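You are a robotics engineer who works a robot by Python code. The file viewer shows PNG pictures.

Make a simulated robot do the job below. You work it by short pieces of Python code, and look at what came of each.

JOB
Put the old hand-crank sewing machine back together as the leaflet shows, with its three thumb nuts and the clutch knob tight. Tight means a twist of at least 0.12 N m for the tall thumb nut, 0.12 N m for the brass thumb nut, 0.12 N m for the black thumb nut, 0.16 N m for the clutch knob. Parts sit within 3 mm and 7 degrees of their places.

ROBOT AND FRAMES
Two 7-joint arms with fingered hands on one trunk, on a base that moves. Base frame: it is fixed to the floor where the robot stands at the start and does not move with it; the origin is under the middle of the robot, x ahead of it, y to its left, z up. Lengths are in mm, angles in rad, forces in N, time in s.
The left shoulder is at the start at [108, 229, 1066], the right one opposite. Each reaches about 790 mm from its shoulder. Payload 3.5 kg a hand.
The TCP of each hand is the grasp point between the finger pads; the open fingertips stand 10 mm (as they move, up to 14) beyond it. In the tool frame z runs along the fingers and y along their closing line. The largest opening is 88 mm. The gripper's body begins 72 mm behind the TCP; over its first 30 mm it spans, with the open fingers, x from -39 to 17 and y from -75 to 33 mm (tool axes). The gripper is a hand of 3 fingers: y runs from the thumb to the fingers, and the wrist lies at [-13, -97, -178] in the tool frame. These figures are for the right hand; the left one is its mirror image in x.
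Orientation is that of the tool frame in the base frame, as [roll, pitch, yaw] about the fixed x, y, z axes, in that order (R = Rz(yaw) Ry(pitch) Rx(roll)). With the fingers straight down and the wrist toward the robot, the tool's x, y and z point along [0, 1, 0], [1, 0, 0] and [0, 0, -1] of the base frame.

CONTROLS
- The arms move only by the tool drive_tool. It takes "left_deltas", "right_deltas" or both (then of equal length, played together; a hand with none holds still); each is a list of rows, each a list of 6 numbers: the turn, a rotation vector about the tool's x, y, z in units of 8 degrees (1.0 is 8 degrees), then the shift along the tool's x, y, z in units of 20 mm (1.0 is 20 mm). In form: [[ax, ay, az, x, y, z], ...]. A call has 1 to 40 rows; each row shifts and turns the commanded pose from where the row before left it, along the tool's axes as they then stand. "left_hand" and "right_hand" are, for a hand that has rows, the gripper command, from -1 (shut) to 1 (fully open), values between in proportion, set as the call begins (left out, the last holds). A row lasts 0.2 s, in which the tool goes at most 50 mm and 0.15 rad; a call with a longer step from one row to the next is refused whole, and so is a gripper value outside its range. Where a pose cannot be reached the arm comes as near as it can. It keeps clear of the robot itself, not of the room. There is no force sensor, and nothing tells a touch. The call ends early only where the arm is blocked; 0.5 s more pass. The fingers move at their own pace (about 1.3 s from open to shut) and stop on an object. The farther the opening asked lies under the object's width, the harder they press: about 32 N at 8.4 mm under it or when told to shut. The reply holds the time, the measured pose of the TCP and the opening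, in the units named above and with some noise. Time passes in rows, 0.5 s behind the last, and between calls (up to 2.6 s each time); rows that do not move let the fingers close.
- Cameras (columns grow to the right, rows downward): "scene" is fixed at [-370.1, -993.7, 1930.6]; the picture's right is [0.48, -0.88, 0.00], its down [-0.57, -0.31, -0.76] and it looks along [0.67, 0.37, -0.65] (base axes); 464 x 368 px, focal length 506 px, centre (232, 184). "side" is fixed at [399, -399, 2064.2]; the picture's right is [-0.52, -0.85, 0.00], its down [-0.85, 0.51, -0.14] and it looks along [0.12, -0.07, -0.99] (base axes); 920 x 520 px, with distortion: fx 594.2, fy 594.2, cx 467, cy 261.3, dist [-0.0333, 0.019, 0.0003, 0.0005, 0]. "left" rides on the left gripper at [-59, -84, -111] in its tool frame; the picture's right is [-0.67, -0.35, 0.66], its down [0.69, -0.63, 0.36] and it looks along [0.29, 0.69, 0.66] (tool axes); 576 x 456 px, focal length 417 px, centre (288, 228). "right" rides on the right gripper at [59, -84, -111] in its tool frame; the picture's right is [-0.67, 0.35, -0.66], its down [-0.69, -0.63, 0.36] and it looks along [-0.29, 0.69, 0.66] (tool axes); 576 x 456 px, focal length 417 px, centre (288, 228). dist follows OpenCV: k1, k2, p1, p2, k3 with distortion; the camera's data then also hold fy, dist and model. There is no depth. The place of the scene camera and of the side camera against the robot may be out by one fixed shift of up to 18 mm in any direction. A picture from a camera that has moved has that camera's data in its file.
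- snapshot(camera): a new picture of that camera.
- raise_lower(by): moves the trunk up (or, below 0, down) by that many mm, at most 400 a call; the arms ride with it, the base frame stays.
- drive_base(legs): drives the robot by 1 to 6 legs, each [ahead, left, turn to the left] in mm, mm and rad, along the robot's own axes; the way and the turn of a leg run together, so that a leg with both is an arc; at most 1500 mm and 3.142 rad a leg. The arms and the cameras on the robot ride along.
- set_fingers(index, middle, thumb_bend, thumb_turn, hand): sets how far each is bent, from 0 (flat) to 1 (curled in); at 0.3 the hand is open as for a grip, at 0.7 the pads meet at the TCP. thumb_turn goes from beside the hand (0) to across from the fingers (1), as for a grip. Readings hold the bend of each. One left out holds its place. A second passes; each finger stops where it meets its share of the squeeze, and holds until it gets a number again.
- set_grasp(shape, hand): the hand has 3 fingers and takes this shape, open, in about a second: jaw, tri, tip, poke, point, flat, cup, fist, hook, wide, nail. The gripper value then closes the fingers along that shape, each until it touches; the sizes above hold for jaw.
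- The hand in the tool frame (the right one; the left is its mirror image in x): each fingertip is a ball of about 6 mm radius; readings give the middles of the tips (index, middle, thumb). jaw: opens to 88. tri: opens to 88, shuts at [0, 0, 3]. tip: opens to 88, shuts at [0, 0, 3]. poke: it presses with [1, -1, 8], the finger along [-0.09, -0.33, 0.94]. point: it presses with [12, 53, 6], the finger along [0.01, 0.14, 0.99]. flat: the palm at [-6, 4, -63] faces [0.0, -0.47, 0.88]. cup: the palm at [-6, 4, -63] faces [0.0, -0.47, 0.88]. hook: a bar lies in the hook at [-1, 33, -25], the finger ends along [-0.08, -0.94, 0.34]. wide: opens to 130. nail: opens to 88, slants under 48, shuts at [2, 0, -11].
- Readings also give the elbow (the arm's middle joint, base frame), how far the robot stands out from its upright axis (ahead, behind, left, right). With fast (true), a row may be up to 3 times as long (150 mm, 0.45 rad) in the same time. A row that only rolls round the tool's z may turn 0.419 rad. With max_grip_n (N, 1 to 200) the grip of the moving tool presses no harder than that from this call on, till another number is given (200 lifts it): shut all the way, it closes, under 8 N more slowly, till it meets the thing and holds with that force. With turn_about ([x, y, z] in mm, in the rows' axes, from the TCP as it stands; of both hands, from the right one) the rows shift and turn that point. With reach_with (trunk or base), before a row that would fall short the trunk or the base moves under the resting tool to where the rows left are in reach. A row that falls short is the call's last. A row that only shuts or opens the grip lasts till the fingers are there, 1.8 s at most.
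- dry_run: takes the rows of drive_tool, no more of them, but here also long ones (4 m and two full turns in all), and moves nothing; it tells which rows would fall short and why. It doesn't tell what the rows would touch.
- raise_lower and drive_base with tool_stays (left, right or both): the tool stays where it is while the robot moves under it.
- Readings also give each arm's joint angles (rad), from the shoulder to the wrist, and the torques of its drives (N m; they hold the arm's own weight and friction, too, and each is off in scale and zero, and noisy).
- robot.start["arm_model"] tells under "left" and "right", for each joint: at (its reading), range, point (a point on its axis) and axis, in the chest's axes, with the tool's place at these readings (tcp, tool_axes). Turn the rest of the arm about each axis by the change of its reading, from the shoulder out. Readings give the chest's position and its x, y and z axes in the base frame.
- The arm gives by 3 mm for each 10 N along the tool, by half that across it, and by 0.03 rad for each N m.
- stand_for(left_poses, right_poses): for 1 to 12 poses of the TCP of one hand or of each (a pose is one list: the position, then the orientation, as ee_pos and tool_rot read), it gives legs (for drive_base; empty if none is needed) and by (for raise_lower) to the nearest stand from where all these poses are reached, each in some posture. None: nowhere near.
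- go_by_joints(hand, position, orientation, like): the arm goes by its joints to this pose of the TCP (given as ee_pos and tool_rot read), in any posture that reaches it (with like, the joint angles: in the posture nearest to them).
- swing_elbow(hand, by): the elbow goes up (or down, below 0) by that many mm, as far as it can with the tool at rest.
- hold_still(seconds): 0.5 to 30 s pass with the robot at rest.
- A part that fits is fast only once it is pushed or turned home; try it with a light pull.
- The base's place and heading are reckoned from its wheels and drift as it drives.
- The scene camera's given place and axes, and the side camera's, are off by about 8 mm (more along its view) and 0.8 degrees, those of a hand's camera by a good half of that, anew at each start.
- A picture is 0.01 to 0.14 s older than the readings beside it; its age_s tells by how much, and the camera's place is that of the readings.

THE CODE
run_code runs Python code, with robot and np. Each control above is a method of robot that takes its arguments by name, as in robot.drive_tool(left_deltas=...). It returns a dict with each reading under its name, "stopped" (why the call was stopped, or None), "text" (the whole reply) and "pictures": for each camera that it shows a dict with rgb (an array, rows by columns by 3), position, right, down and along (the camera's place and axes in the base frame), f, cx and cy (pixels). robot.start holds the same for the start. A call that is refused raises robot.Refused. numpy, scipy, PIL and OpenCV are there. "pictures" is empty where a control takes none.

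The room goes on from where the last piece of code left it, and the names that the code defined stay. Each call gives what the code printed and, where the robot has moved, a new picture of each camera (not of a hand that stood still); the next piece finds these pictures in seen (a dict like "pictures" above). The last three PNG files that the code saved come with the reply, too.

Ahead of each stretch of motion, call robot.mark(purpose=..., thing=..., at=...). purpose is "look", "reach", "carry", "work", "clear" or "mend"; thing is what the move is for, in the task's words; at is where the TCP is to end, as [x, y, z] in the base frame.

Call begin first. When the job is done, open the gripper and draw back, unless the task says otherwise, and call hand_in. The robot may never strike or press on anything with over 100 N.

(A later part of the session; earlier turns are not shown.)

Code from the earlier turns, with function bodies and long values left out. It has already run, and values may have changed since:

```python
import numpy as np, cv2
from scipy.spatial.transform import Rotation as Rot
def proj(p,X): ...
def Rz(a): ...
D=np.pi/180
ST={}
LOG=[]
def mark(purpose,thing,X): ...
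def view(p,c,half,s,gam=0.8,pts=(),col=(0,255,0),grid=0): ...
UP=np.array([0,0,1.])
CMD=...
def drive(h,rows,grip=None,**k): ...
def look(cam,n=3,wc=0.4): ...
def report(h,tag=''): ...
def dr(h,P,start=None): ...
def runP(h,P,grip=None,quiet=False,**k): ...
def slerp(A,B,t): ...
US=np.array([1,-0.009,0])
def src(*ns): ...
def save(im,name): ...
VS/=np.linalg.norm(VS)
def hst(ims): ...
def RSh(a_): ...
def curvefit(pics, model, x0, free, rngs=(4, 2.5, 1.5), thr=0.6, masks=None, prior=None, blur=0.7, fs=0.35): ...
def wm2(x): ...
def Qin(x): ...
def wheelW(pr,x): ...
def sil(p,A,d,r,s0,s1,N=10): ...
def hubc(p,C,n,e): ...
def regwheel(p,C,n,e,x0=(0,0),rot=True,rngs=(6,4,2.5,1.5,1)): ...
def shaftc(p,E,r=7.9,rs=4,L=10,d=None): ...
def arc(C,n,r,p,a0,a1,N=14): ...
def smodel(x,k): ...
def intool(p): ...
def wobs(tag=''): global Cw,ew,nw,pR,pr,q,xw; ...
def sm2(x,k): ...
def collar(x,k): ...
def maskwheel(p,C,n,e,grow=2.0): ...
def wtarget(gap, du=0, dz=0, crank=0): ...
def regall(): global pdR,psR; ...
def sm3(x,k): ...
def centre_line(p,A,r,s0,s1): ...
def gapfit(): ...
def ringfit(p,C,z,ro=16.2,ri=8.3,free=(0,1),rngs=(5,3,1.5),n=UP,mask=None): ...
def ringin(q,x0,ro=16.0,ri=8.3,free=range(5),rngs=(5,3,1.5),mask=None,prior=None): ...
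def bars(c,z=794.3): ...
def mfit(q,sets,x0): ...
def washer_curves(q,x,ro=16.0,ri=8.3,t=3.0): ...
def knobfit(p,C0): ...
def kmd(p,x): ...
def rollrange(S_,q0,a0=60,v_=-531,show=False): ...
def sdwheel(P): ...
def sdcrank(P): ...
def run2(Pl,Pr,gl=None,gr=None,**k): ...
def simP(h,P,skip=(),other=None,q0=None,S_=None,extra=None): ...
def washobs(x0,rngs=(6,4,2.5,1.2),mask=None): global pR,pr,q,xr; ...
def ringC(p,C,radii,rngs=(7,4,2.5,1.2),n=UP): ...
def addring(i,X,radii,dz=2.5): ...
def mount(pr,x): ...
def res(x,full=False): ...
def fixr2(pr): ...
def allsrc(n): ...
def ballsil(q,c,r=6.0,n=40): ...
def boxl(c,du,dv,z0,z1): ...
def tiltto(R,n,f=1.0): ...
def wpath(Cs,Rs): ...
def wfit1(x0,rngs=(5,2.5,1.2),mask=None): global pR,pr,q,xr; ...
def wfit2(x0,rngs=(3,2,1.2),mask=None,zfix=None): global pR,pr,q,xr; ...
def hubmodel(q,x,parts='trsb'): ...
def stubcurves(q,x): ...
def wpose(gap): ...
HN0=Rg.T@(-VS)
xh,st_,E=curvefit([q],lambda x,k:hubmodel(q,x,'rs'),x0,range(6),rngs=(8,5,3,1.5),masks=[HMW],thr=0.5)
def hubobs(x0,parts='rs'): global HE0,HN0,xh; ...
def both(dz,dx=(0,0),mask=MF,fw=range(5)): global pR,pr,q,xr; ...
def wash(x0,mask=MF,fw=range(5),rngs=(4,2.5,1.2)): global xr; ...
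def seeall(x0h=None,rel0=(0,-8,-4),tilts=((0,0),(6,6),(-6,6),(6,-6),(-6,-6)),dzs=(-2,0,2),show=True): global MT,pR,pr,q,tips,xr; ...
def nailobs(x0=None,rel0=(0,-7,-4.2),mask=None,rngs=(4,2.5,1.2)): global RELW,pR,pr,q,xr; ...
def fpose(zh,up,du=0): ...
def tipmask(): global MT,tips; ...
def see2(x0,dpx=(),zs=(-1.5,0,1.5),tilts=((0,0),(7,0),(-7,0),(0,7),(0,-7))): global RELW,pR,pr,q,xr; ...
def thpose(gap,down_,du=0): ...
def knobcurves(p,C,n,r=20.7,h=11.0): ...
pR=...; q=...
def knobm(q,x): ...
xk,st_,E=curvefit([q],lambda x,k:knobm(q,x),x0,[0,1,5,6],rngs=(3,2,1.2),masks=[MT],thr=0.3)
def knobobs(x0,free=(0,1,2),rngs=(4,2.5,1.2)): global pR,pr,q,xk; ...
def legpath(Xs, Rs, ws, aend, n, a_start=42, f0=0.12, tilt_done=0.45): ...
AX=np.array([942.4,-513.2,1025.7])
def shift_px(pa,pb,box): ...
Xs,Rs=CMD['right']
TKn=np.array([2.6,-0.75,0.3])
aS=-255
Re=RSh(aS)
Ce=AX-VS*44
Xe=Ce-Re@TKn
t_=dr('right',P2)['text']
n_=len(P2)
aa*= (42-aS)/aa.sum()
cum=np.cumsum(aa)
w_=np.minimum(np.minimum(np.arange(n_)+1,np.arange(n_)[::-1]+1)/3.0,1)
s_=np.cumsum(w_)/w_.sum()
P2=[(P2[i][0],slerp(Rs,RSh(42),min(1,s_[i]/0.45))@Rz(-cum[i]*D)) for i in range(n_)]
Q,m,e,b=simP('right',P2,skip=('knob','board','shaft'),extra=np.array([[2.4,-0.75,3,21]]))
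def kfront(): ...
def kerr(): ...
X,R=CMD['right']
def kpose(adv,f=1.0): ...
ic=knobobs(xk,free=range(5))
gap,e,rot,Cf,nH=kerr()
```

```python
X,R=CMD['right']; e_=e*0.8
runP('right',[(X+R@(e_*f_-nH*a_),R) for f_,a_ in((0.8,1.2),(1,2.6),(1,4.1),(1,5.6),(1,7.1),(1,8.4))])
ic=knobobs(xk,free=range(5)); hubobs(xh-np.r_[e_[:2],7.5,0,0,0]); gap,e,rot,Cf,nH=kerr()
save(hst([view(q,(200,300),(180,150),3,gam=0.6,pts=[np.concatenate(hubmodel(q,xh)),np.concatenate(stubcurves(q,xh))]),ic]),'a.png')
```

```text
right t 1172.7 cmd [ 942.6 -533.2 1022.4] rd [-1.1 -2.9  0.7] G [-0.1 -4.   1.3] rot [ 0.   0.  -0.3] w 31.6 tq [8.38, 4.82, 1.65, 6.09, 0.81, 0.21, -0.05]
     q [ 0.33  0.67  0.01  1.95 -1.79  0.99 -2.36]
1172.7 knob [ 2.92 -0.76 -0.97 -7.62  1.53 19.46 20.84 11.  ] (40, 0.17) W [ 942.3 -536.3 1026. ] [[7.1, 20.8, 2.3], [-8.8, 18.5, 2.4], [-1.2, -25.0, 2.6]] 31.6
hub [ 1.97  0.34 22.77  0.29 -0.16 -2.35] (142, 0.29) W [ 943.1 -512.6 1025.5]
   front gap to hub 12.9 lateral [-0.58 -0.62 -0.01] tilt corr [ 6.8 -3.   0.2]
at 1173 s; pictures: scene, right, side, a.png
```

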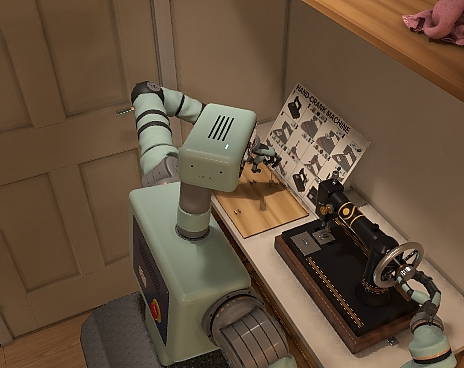

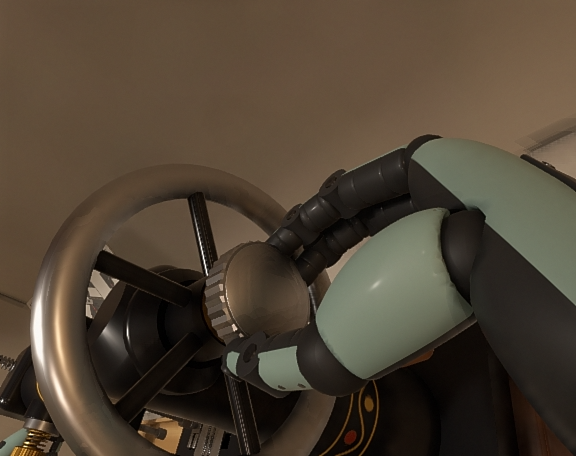

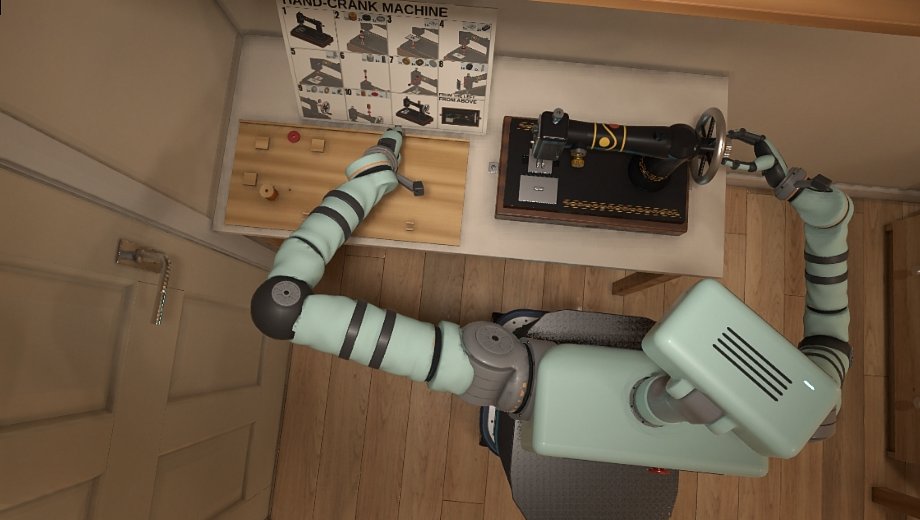

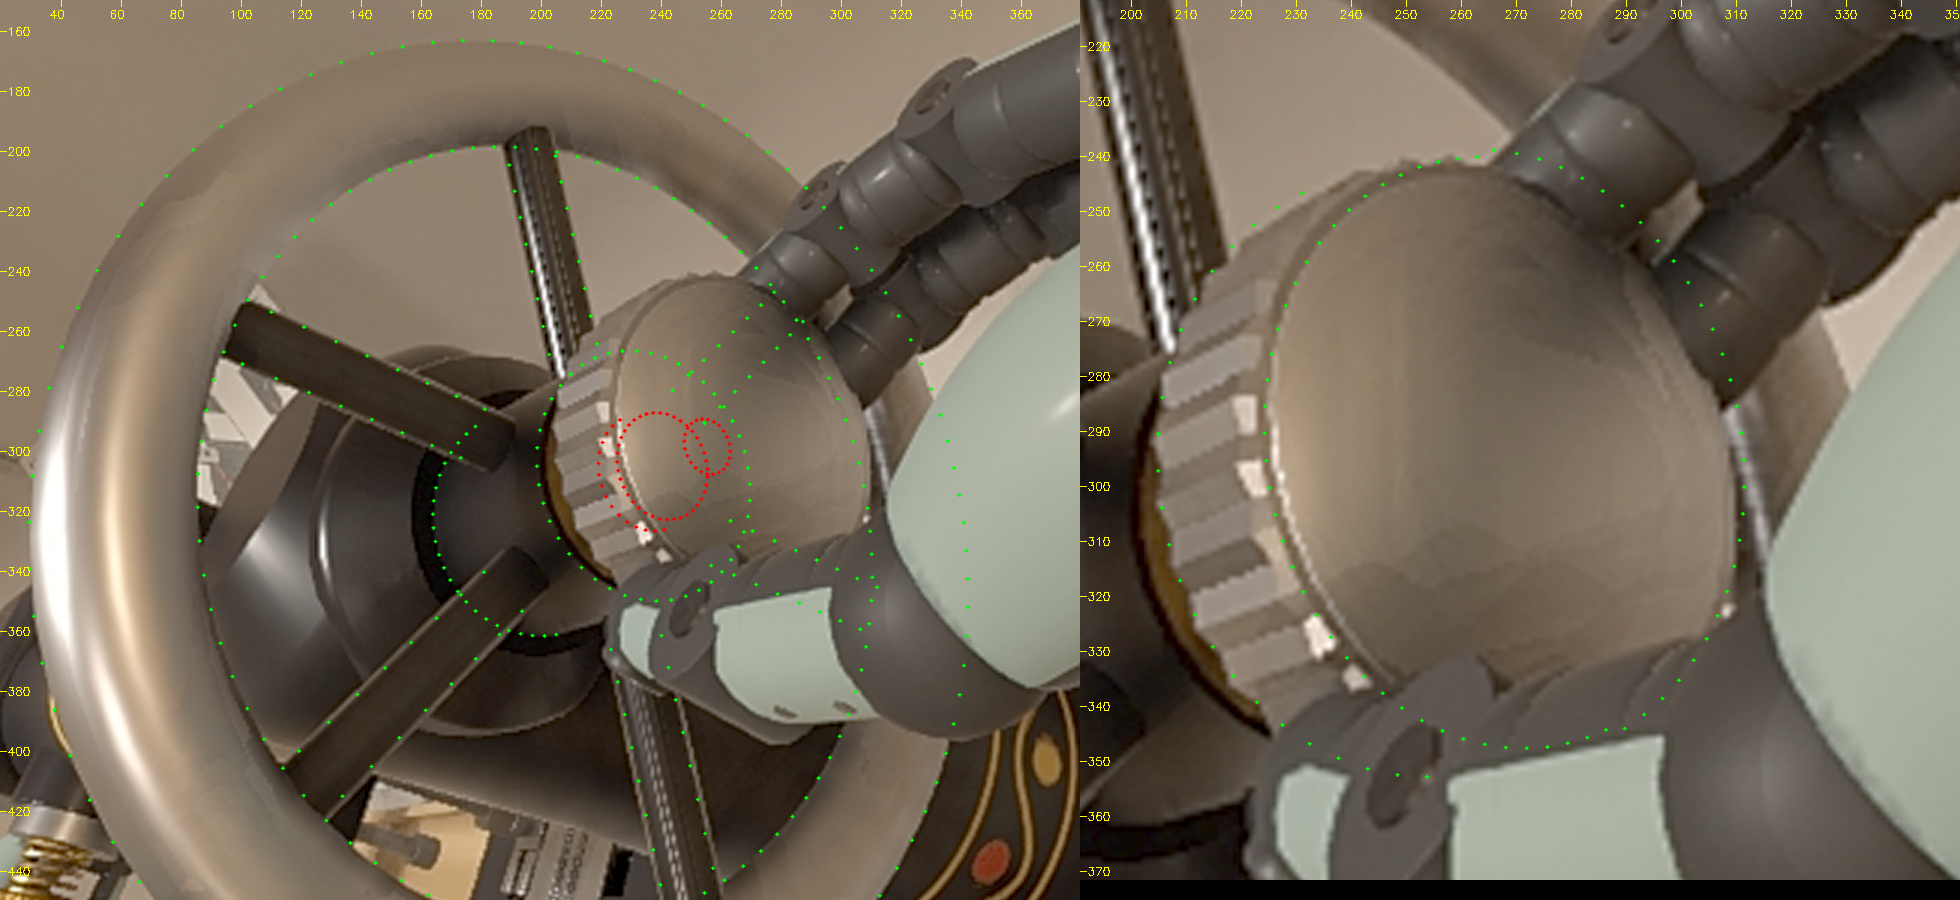

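```python
xk_prev=np.array([2.92,-0.33,1.12,-1.1,-1.22,19.46,20.84,11.])
def knobm2(q,x):
    n=Rot.from_rotvec(np.array([x[3],x[4],0])*D).as_matrix()@np.array([0,0,-1.]); C=np.array(x[:3])
    return [arc(C,n,x[5],q,-95,95,40),arc(C-n*0.3,n,x[5]+0.6,q,100,260,30),arc(C-n*x[7],n,x[6],q,-75,75,24)]
for i in range(3):
    pr=look('right'); pR=fixr2(pr); q=intool(pR); tipmask()
    xk,st_,E=curvefit([q],lambda x,k:knobm(q,x),xk_prev+np.r_[-0.3,0,-1.1,0,0,0,0,0],range(5),rngs=(1.8,1.2),masks=[MT],thr=0.3,prior=[2,2,1,2,2])
    print(xk.round(2),st_); hubobs(xh); gap,e,rot,Cf,nH=kerr()
save(view(q,(255,295),(65,65),9,gam=0.6,pts=[np.concatenate(knobm(q,xk)),np.concatenate(hubmodel(q,xh,'t'))]),'a.png')
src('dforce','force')
```

```text
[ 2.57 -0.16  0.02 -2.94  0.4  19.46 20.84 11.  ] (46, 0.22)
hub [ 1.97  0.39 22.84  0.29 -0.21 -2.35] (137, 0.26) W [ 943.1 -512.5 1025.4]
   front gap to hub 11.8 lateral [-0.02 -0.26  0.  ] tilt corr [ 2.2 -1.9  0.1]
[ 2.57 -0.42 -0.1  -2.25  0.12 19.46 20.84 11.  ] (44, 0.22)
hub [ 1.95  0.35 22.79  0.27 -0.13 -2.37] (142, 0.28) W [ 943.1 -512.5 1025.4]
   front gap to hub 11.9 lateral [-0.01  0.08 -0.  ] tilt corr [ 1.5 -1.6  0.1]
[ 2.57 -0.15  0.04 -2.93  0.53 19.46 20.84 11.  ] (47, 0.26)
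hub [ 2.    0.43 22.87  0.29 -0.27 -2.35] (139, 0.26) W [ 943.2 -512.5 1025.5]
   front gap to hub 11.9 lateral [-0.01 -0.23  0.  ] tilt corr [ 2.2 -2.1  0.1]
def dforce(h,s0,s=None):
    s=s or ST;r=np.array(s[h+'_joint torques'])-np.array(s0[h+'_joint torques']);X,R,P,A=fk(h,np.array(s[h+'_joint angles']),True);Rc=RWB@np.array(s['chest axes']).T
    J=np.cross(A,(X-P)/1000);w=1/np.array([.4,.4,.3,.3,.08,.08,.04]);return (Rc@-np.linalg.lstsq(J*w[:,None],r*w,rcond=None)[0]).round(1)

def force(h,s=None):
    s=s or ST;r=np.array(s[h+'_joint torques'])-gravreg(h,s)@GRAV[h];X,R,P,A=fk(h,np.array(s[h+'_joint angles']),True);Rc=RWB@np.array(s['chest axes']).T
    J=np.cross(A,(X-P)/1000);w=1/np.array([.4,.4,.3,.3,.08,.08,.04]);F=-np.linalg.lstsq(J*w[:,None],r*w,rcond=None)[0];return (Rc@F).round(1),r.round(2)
at 1173 s; pictures: a.png
```

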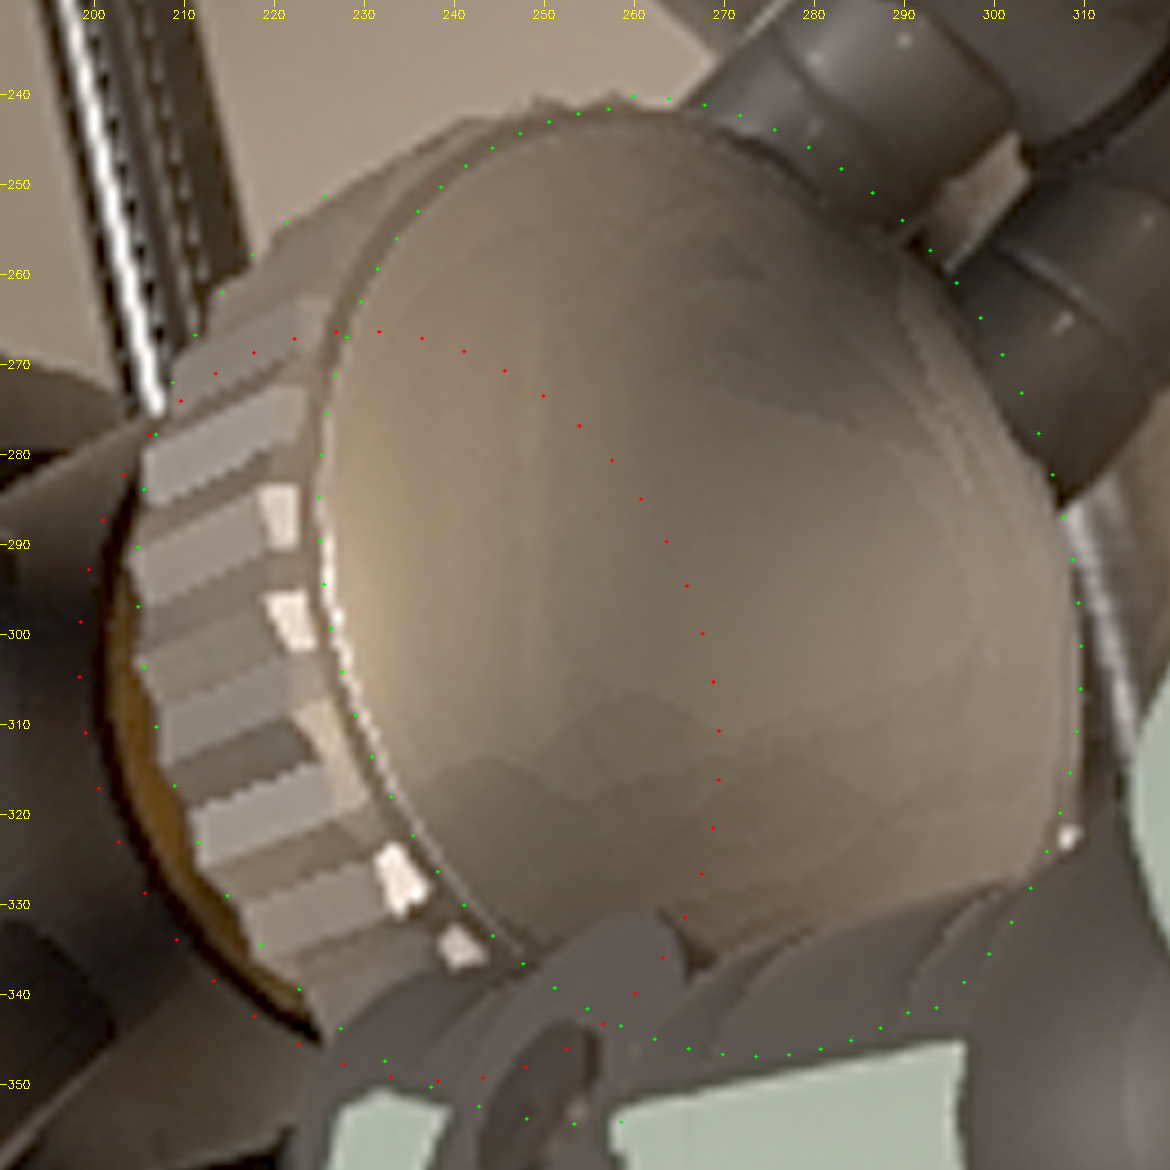

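```python
X,R=CMD['right']; Tk=np.array([2.3,0.2,11.0]); P0=X+R@Tk; Rk0=R.copy(); a0=-255; print(P0.round(1))
def Pk(a,adv,du=0,dz=0):
    Rn=Rot.from_rotvec(VS*(a-a0)*D).as_matrix()@Rk0; return P0+VS*adv+US*du+UP*dz-Rn@Tk,Rn
mark('work','clutch knob',Pk(95,2)[0])
A_=np.array([-251,-243,-232,-221,-210,-199,-188,-177,-166,-156,-149,-145.])
P=[Pk(a,-0.8) for a in A_]
simP('right',P,skip=('knob','board','shaft'))
runP('right',P,fast=True)
def kobs(show=True):
    global pr,pR,q,xk
    pr=look('right'); pR=fixr2(pr); q=intool(pR); tipmask()
    hubobs(np.r_[pR['Rg'].T@(AX-UP*0.35-pR['Xg']),0.3,0,-2.4])
    xk,st_,E=curvefit([q],lambda x,k:knobm(q,x),np.r_[xk[:3],np.clip(xk[3:5],-2,2),xk[5:]],range(5),rngs=(3,1.8,1.2),masks=[MT],thr=0.3,prior=[2,2,1,2,2])
    print(ST['clock'],'knob',xk[:5].round(2),st_,ST['right_fingertips'],ST['right_width']); o=kerr()
    if show: save(hst([view(q,(200,300),(200,156),2.6,gam=0.6,pts=[np.concatenate(hubmodel(q,xh,'rs'))]),view(q,(255,295),(65,65),6.2,gam=0.6,pts=[np.concatenate(knobm(q,xk))])]),'a.png')
    return o
o=kobs()
```

```text
[ 943.4 -522.3 1024.9]
right rows 12 err 0.1 dq 0.18 m 0.57 q [ 0.93  0.92 -0.45  1.41 -1.67  2.07 -1.31] 
    clear [(16.3, 'crank', 2, 6), (17.4, 'wheel', 0, 0), (24.7, 'pillar', 0, 6)] 
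right t 1175.4 cmd [ 941.2 -534.  1026.3] rd [-1.   0.2 -1.4] G [-0.3  1.3  0.7] rot [0.1 0.1 0.2] w 31.6 tq [13.03, 7.99, 6.1, 2.65, 0.71, 0.05, 0.0]
     q [ 0.92  0.93 -0.44  1.44 -1.66  2.06 -1.29]
hub [ 3.62 -0.48 19.73  0.3   0.09 -2.46] (126, 0.25) W [ 944.7 -513.9 1024.5]
1175.4 knob [ 3.32 -0.45  0.16 -3.61 -0.49] (43, 0.26) [[6.8, 22.1, 3.2], [-6.4, 19.6, 2.5], [-1.2, -25.0, 2.6]] 31.6
   front gap to hub 8.6 lateral [ 0.34 -1.14  0.02] tilt corr [ 2.8 -0.5  0.1]
at 1175 s; pictures: scene, right, side, a.png
```

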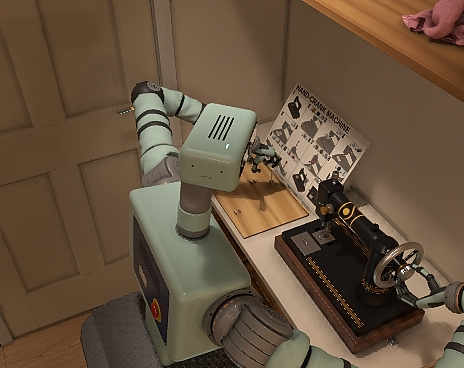

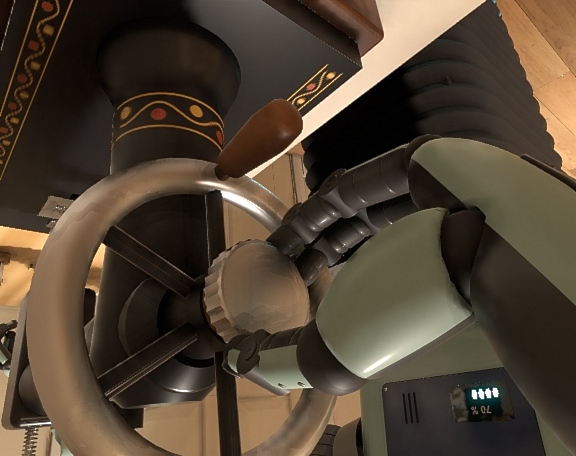

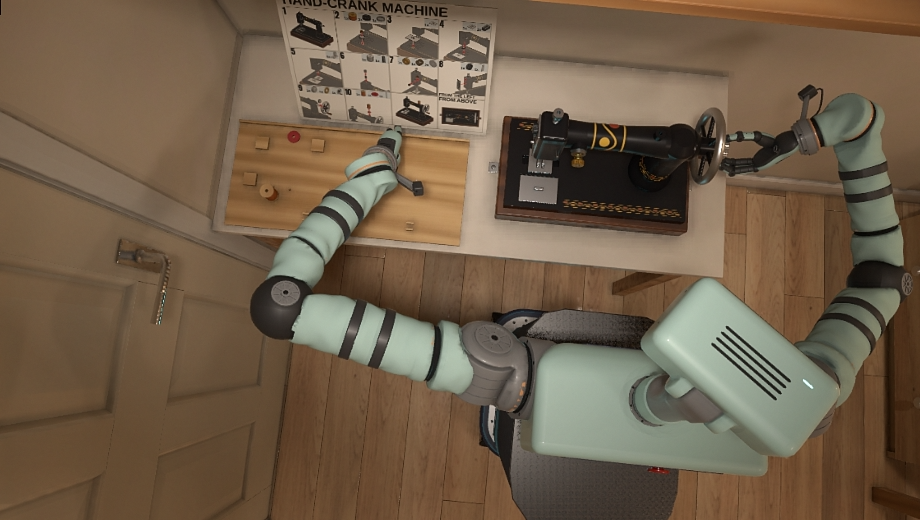

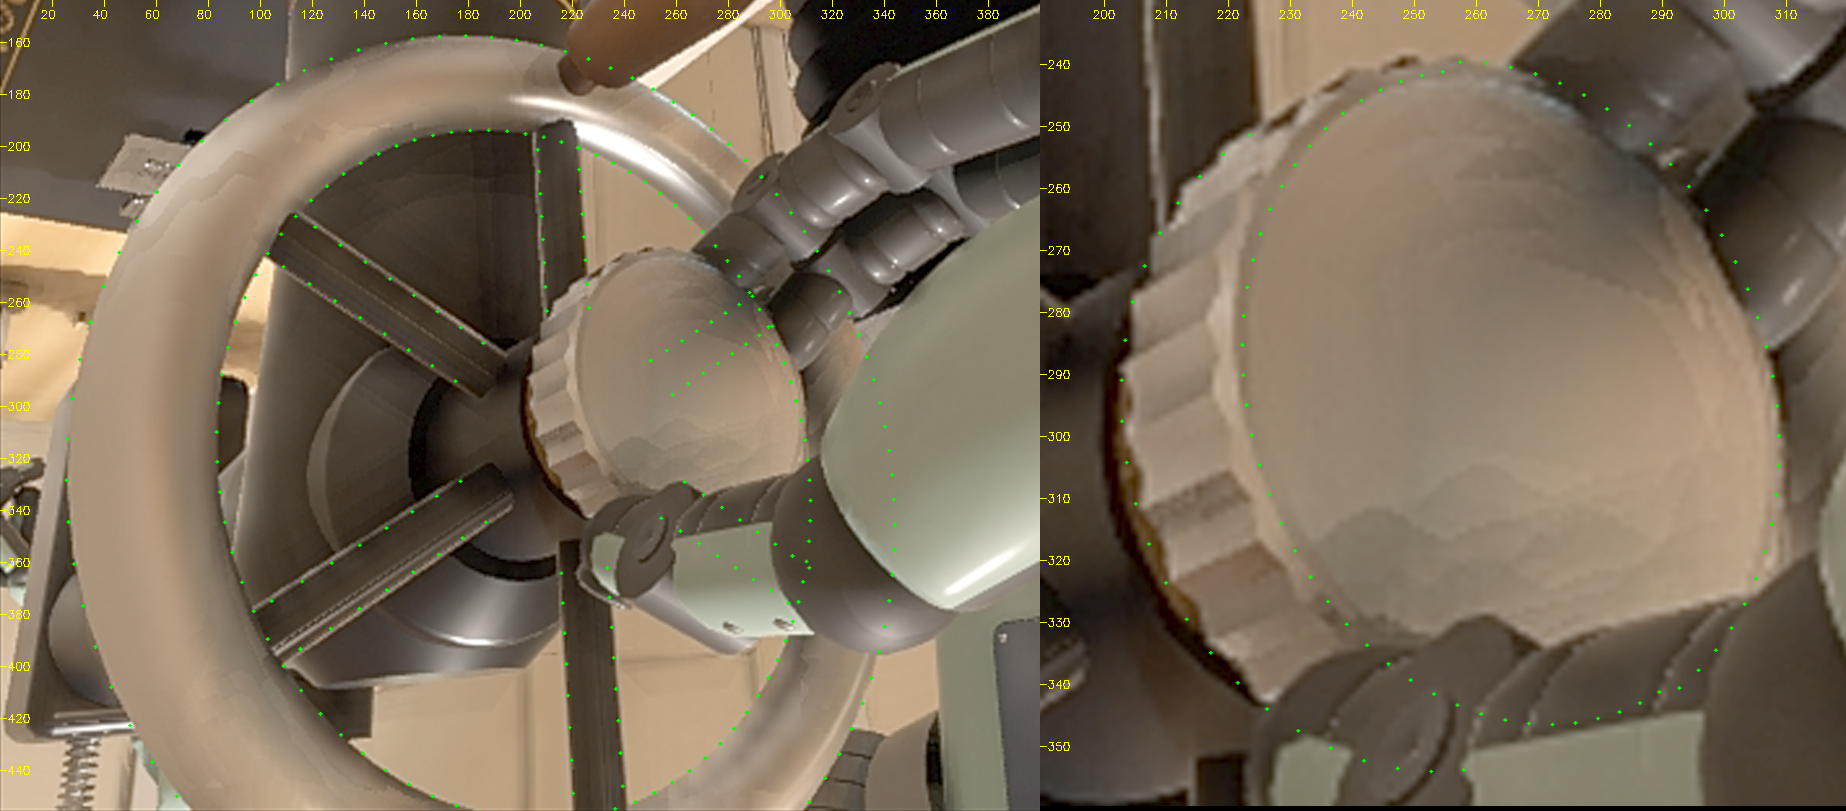

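```python
Tk=np.array([1.3,0.3,11.0]); P0=np.array([942.2,P0[1],1024.9])
print((Pk(-145,-0.8)[0]-CMD['right'][0]).round(2))
def arange_(a1,a2,step=12.0):
    n=max(2,int(np.ceil(abs(a2-a1)/step))+1); w=np.ones(n); w[0]=w[-1]=0.5; return a1+(a2-a1)*np.cumsum(w)/w.sum()
A_=arange_(-145,-20); adv=np.interp(A_,[-145,-90,-20],[-0.5,2.0,2.3])
P=[Pk(a,z) for a,z in zip(A_,adv)]
simP('right',P,skip=('knob','board','shaft'))
runP('right',P,fast=True)
o=kobs()
```

```text
[-0.3  -0.03 -0.49]
right rows 12 err 0.2 dq 0.3 m 0.26 q [ 0.78  0.64 -0.4   1.06 -0.88  2.02  0.5 ] 
    clear [(14.4, 'wheel', 0, 9), (18.4, 'crank', 6, 11), (21.8, 'pillar', 0, 11)] 
right t 1178.3 cmd [ 943.6 -531.  1025.4] rd [ 1.6 -1.4  1.1] G [ 2.3 -1.1  2.8] rot [ 0.2  0.3 -0.1] w 31.7 tq [9.28, 5.92, 1.55, 3.98, -0.61, 0.7, 0.28]
     q [ 0.76  0.62 -0.35  1.1  -0.9   2.    0.54]
hub [ 2.85 -1.96 18.2   0.2  -0.39 -2.72] (124, 0.26) W [ 942.7 -513.6 1023.3]
1178.3 knob [ 3.25 -0.36 -0.33 -0.43 -3.82] (45, 0.24) [[6.5, 21.0, 2.9], [-7.6, 19.6, 1.4], [-2.6, -25.2, 1.5]] 31.7
   front gap to hub 7.5 lateral [ 0.41 -1.48  0.03] tilt corr [-0.5  2.3 -0. ]
at 1178 s; pictures: scene, right, side, a.png
```

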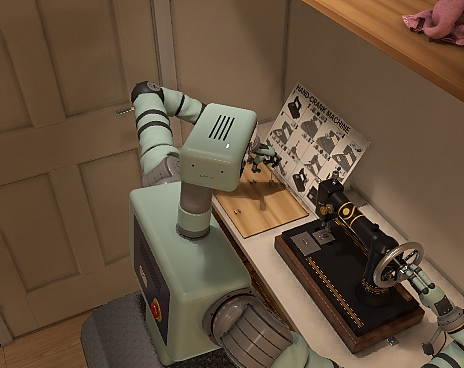

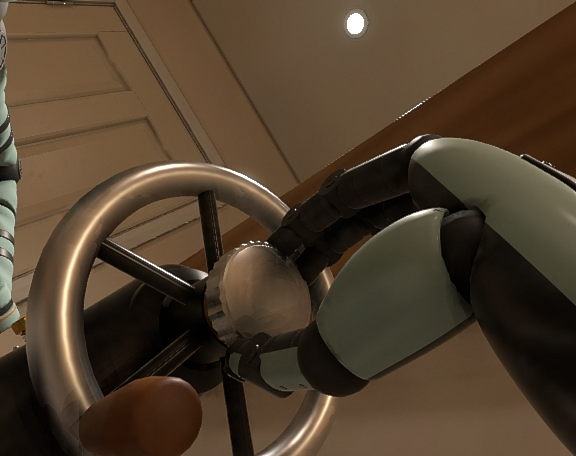

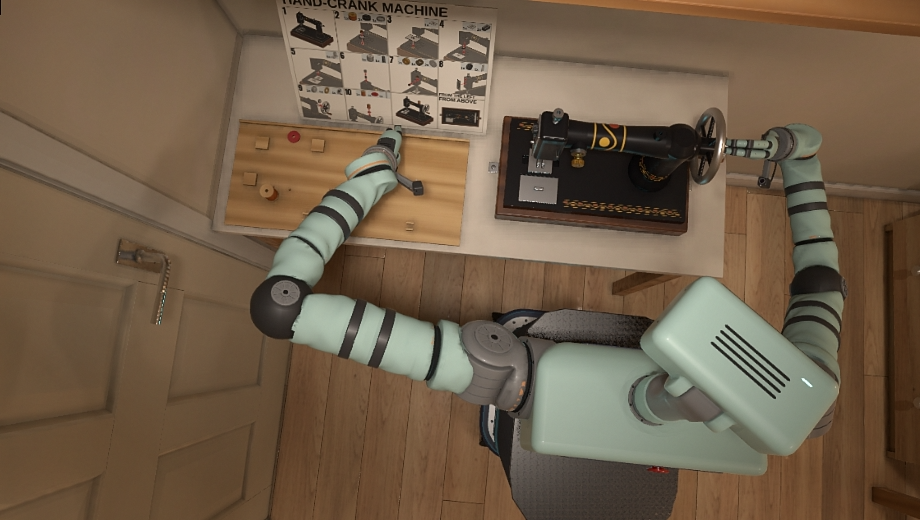

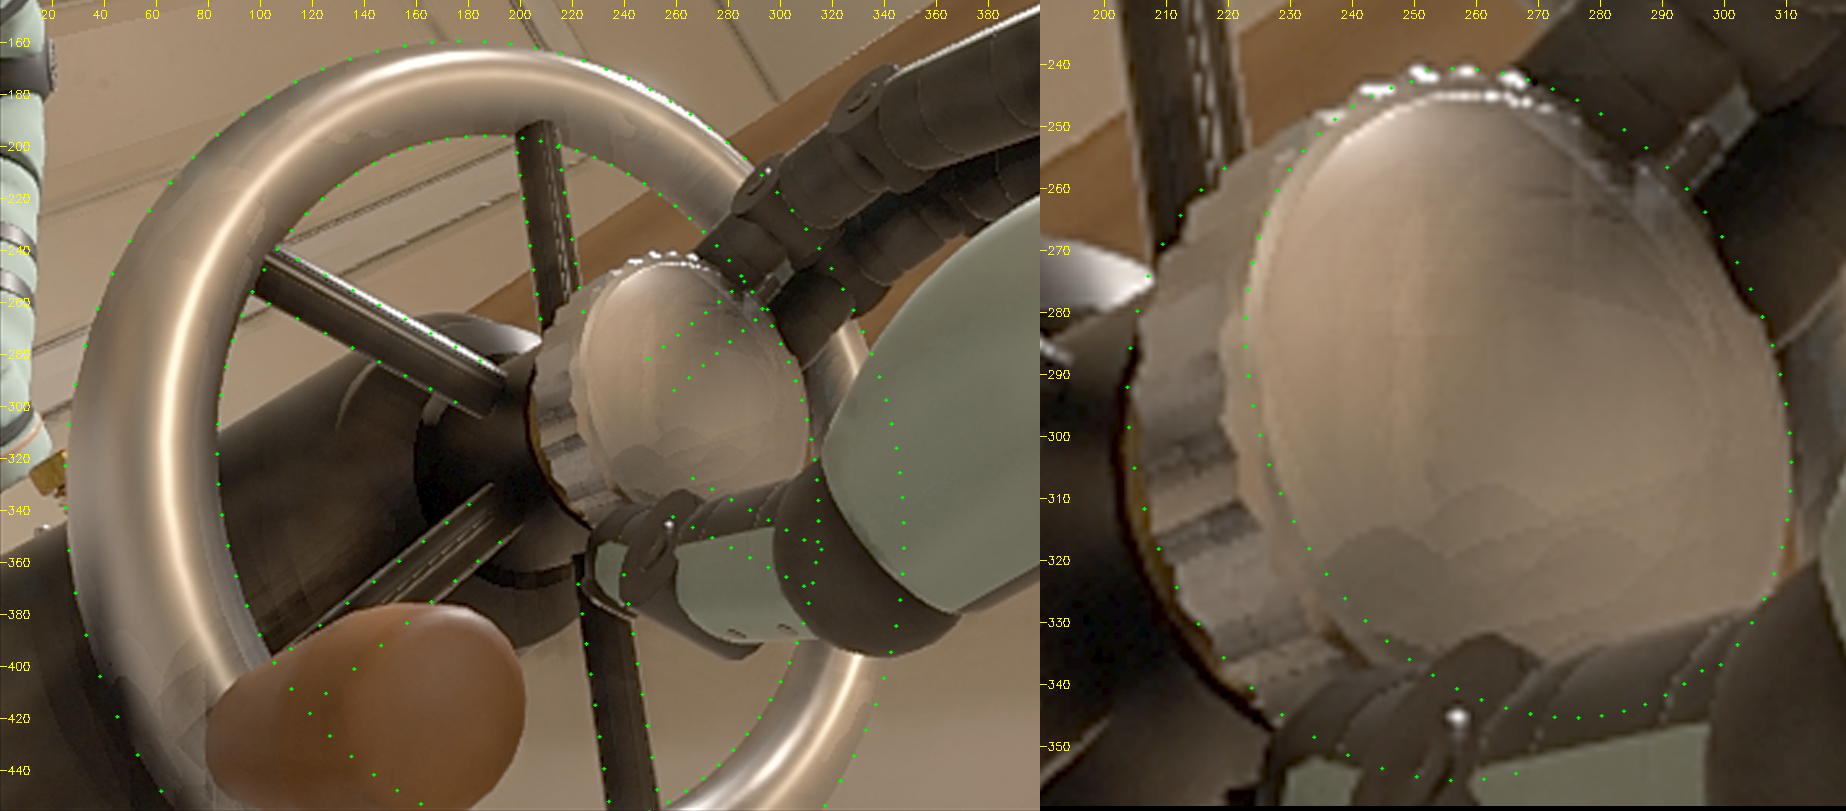

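```python
A_=arange_(-20,96); adv=np.interp(A_,[-20,96],[2.0,2.2])
P=[Pk(a,z,-0.3,-0.6) for a,z in zip(A_,adv)]
Q,m,e,b=simP('right',P,skip=('knob','board','shaft'))
if m>0.1:
    runP('right',P,fast=True)
    o=kobs()
```

```text
right rows 11 err 0.1 dq 0.25 m 0.25 q [ 0.58  1.27 -0.69  1.94 -0.02  0.3   2.75] 
    clear [(13.4, 'crank', 6, 2), (14.5, 'wheel', 0, 6), (21.9, 'pillar', 0, 1)] 
right t 1180.9 cmd [ 941.6 -531.  1022.8] rd [ 1.1 -1.4 -2.5] G [ 2.7 -1.8 -0.6] rot [ 0.2  0.2 -0.5] w 31.7 tq [9.18, 9.1, 6.87, 3.96, 0.41, 1.24, 0.11]
     q [ 0.57  1.27 -0.69  1.95  0.03  0.29  2.71]
hub [ 3.61 -0.38 18.32  0.28 -0.28 -2.4 ] (135, 0.26) W [ 942.7 -513.8 1026. ]
1180.9 knob [ 4.11  0.06 -0.14 -1.26 -1.24] (46, 0.23) [[6.0, 22.7, 2.2], [-8.4, 19.6, 2.6], [0.6, -23.6, 2.8]] 31.7
   front gap to hub 7.5 lateral [ 0.32 -0.81  0.02] tilt corr [ 0.6 -0.5  0. ]
at 1181 s; pictures: scene, right, side, a.png
```

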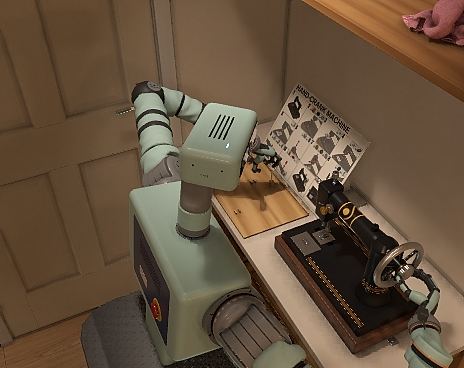

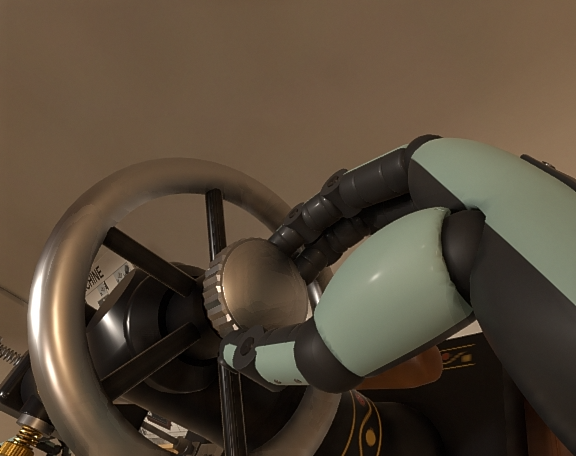

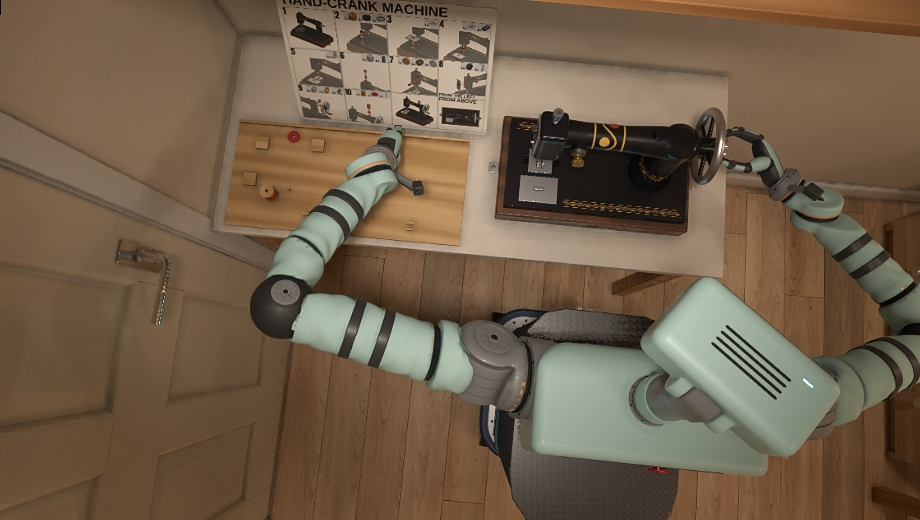

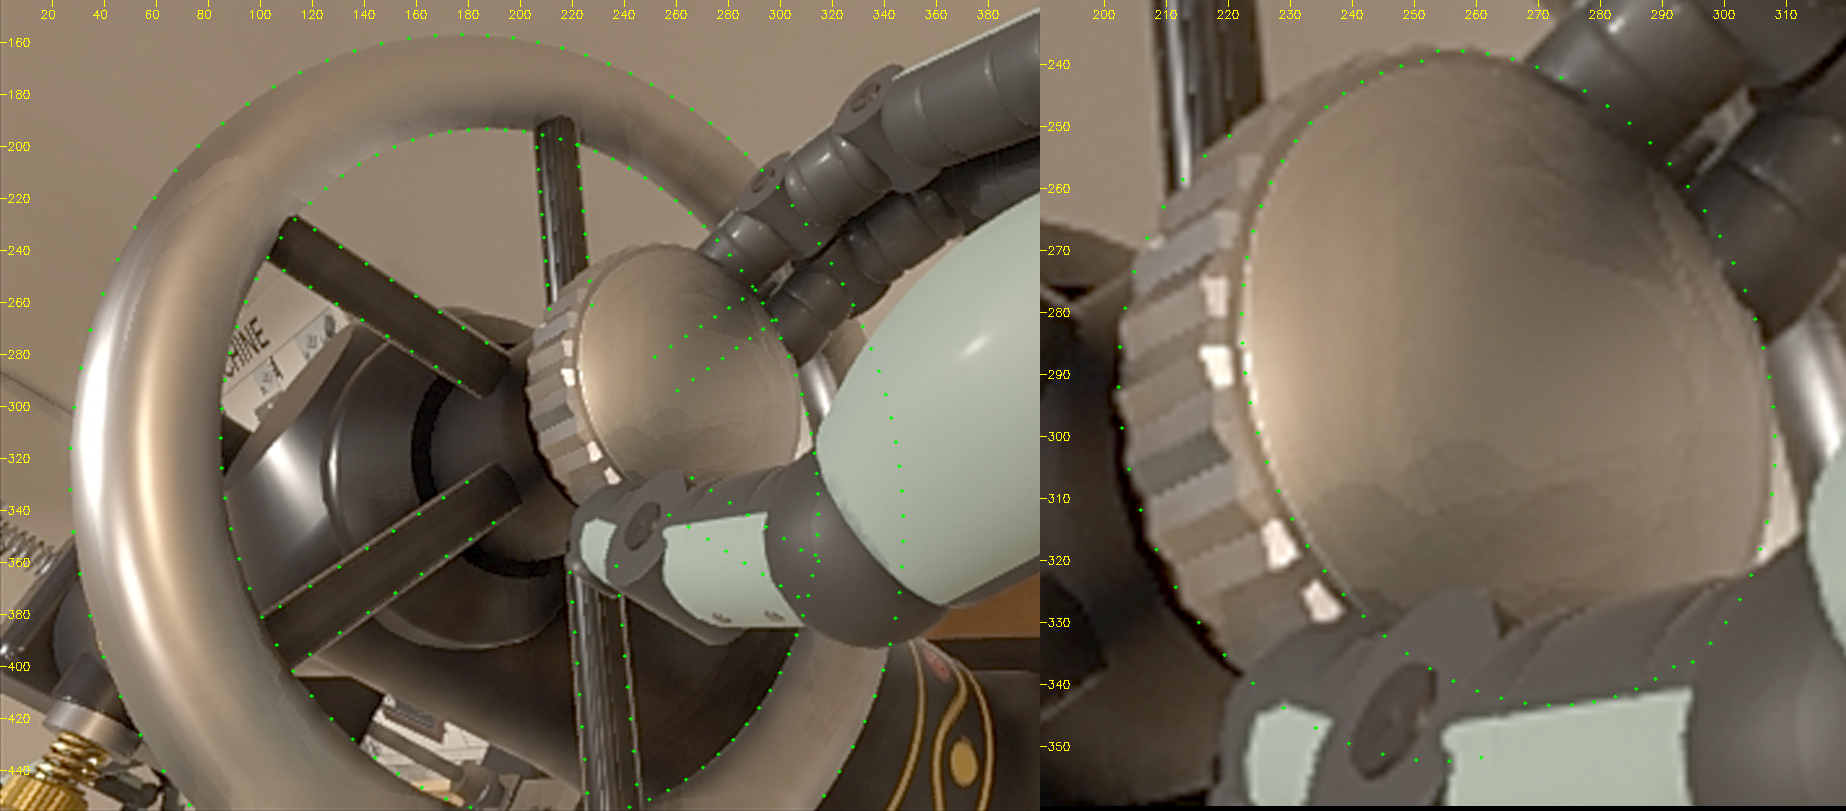

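```python
import inspect
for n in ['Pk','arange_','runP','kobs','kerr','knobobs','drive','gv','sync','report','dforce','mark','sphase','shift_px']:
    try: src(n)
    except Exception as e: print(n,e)
report('right')
```

```text
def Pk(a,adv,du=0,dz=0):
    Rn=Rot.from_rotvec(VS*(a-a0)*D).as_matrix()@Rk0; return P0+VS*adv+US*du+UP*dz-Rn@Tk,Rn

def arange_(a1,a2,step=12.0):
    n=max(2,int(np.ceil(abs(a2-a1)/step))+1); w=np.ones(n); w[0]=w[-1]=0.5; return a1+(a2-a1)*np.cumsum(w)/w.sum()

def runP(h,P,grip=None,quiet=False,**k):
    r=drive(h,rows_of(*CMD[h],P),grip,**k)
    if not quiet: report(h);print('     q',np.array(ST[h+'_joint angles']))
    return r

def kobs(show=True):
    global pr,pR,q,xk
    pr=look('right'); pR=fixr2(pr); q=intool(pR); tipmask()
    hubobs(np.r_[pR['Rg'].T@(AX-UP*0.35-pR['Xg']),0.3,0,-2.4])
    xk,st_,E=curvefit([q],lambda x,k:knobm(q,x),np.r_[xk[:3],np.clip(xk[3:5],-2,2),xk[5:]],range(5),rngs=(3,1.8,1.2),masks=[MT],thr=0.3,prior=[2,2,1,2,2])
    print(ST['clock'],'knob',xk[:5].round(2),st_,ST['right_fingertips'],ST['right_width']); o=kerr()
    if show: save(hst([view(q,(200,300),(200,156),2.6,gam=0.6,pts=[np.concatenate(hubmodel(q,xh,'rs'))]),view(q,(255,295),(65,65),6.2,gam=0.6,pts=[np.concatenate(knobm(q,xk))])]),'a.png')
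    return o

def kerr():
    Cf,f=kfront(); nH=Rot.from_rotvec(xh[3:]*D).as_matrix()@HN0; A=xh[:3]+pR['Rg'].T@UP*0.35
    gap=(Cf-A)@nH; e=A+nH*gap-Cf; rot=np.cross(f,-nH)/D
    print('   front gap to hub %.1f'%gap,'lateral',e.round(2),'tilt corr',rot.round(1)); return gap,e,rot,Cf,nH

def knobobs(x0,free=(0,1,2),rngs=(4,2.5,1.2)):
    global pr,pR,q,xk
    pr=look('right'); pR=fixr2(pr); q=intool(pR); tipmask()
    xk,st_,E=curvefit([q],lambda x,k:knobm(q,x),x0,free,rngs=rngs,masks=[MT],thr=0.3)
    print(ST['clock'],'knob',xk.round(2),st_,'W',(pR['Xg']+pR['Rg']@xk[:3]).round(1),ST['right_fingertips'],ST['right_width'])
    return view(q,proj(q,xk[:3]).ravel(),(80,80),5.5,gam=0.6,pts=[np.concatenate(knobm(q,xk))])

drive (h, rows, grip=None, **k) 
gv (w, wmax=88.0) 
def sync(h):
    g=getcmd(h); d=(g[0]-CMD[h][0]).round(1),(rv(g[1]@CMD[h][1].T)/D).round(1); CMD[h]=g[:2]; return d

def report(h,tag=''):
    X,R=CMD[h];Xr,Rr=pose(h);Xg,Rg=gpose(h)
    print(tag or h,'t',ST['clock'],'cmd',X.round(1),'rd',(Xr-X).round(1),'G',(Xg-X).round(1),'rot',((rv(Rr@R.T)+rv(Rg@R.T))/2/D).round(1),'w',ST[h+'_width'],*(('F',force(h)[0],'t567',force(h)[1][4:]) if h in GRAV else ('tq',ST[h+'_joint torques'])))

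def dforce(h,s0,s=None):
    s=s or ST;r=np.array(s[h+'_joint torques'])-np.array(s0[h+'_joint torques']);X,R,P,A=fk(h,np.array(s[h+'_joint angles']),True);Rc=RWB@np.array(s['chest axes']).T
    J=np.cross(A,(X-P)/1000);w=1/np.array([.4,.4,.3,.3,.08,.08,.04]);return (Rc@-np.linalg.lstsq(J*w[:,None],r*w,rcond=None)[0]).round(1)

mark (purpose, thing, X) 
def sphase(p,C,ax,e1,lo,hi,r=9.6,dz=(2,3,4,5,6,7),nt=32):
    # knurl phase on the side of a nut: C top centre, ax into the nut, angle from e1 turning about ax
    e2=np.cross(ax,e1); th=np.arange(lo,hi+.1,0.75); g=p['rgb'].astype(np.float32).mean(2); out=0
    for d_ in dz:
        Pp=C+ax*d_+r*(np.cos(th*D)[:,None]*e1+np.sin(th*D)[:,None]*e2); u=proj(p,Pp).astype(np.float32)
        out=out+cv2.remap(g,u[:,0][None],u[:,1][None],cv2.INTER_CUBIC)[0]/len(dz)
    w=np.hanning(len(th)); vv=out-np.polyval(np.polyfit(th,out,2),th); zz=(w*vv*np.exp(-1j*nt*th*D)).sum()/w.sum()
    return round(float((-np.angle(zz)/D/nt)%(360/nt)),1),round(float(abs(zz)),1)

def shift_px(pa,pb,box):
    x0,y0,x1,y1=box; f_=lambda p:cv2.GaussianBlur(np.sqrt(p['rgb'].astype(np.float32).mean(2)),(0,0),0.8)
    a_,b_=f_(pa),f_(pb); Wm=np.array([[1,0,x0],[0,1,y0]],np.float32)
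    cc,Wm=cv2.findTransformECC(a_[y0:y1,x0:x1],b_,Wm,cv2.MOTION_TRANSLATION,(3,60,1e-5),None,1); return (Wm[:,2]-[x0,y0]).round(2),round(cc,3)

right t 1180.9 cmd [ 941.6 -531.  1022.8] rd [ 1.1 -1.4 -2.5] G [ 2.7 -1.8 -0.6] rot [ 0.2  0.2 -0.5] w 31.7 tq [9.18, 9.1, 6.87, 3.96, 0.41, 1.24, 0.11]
at 1181 s; pictures: none, as the robot has not moved
```

```python
o=kobs()
ps=look('side');pc=look('scene')
save(hst([view(ps,proj(ps,AX).ravel(),(90,70),5),view(pc,proj(pc,AX).ravel(),(64,50),7)]),'b.png')
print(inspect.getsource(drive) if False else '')
print(ST['right_joint angles'], ST['right_fingertips'])
print(LOG[-6:] if isinstance(LOG,list) and len(str(LOG[-6:]))<3000 else type(LOG))
```

```text
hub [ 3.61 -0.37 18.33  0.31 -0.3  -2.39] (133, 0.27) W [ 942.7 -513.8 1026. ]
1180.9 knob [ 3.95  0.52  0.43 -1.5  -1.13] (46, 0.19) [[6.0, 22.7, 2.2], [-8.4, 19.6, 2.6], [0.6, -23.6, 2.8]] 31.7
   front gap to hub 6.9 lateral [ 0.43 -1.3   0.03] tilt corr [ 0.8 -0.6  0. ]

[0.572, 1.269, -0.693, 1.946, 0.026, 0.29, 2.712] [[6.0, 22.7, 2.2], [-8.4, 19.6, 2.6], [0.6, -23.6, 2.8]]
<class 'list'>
at 1181 s; pictures: a.png, b.png
```

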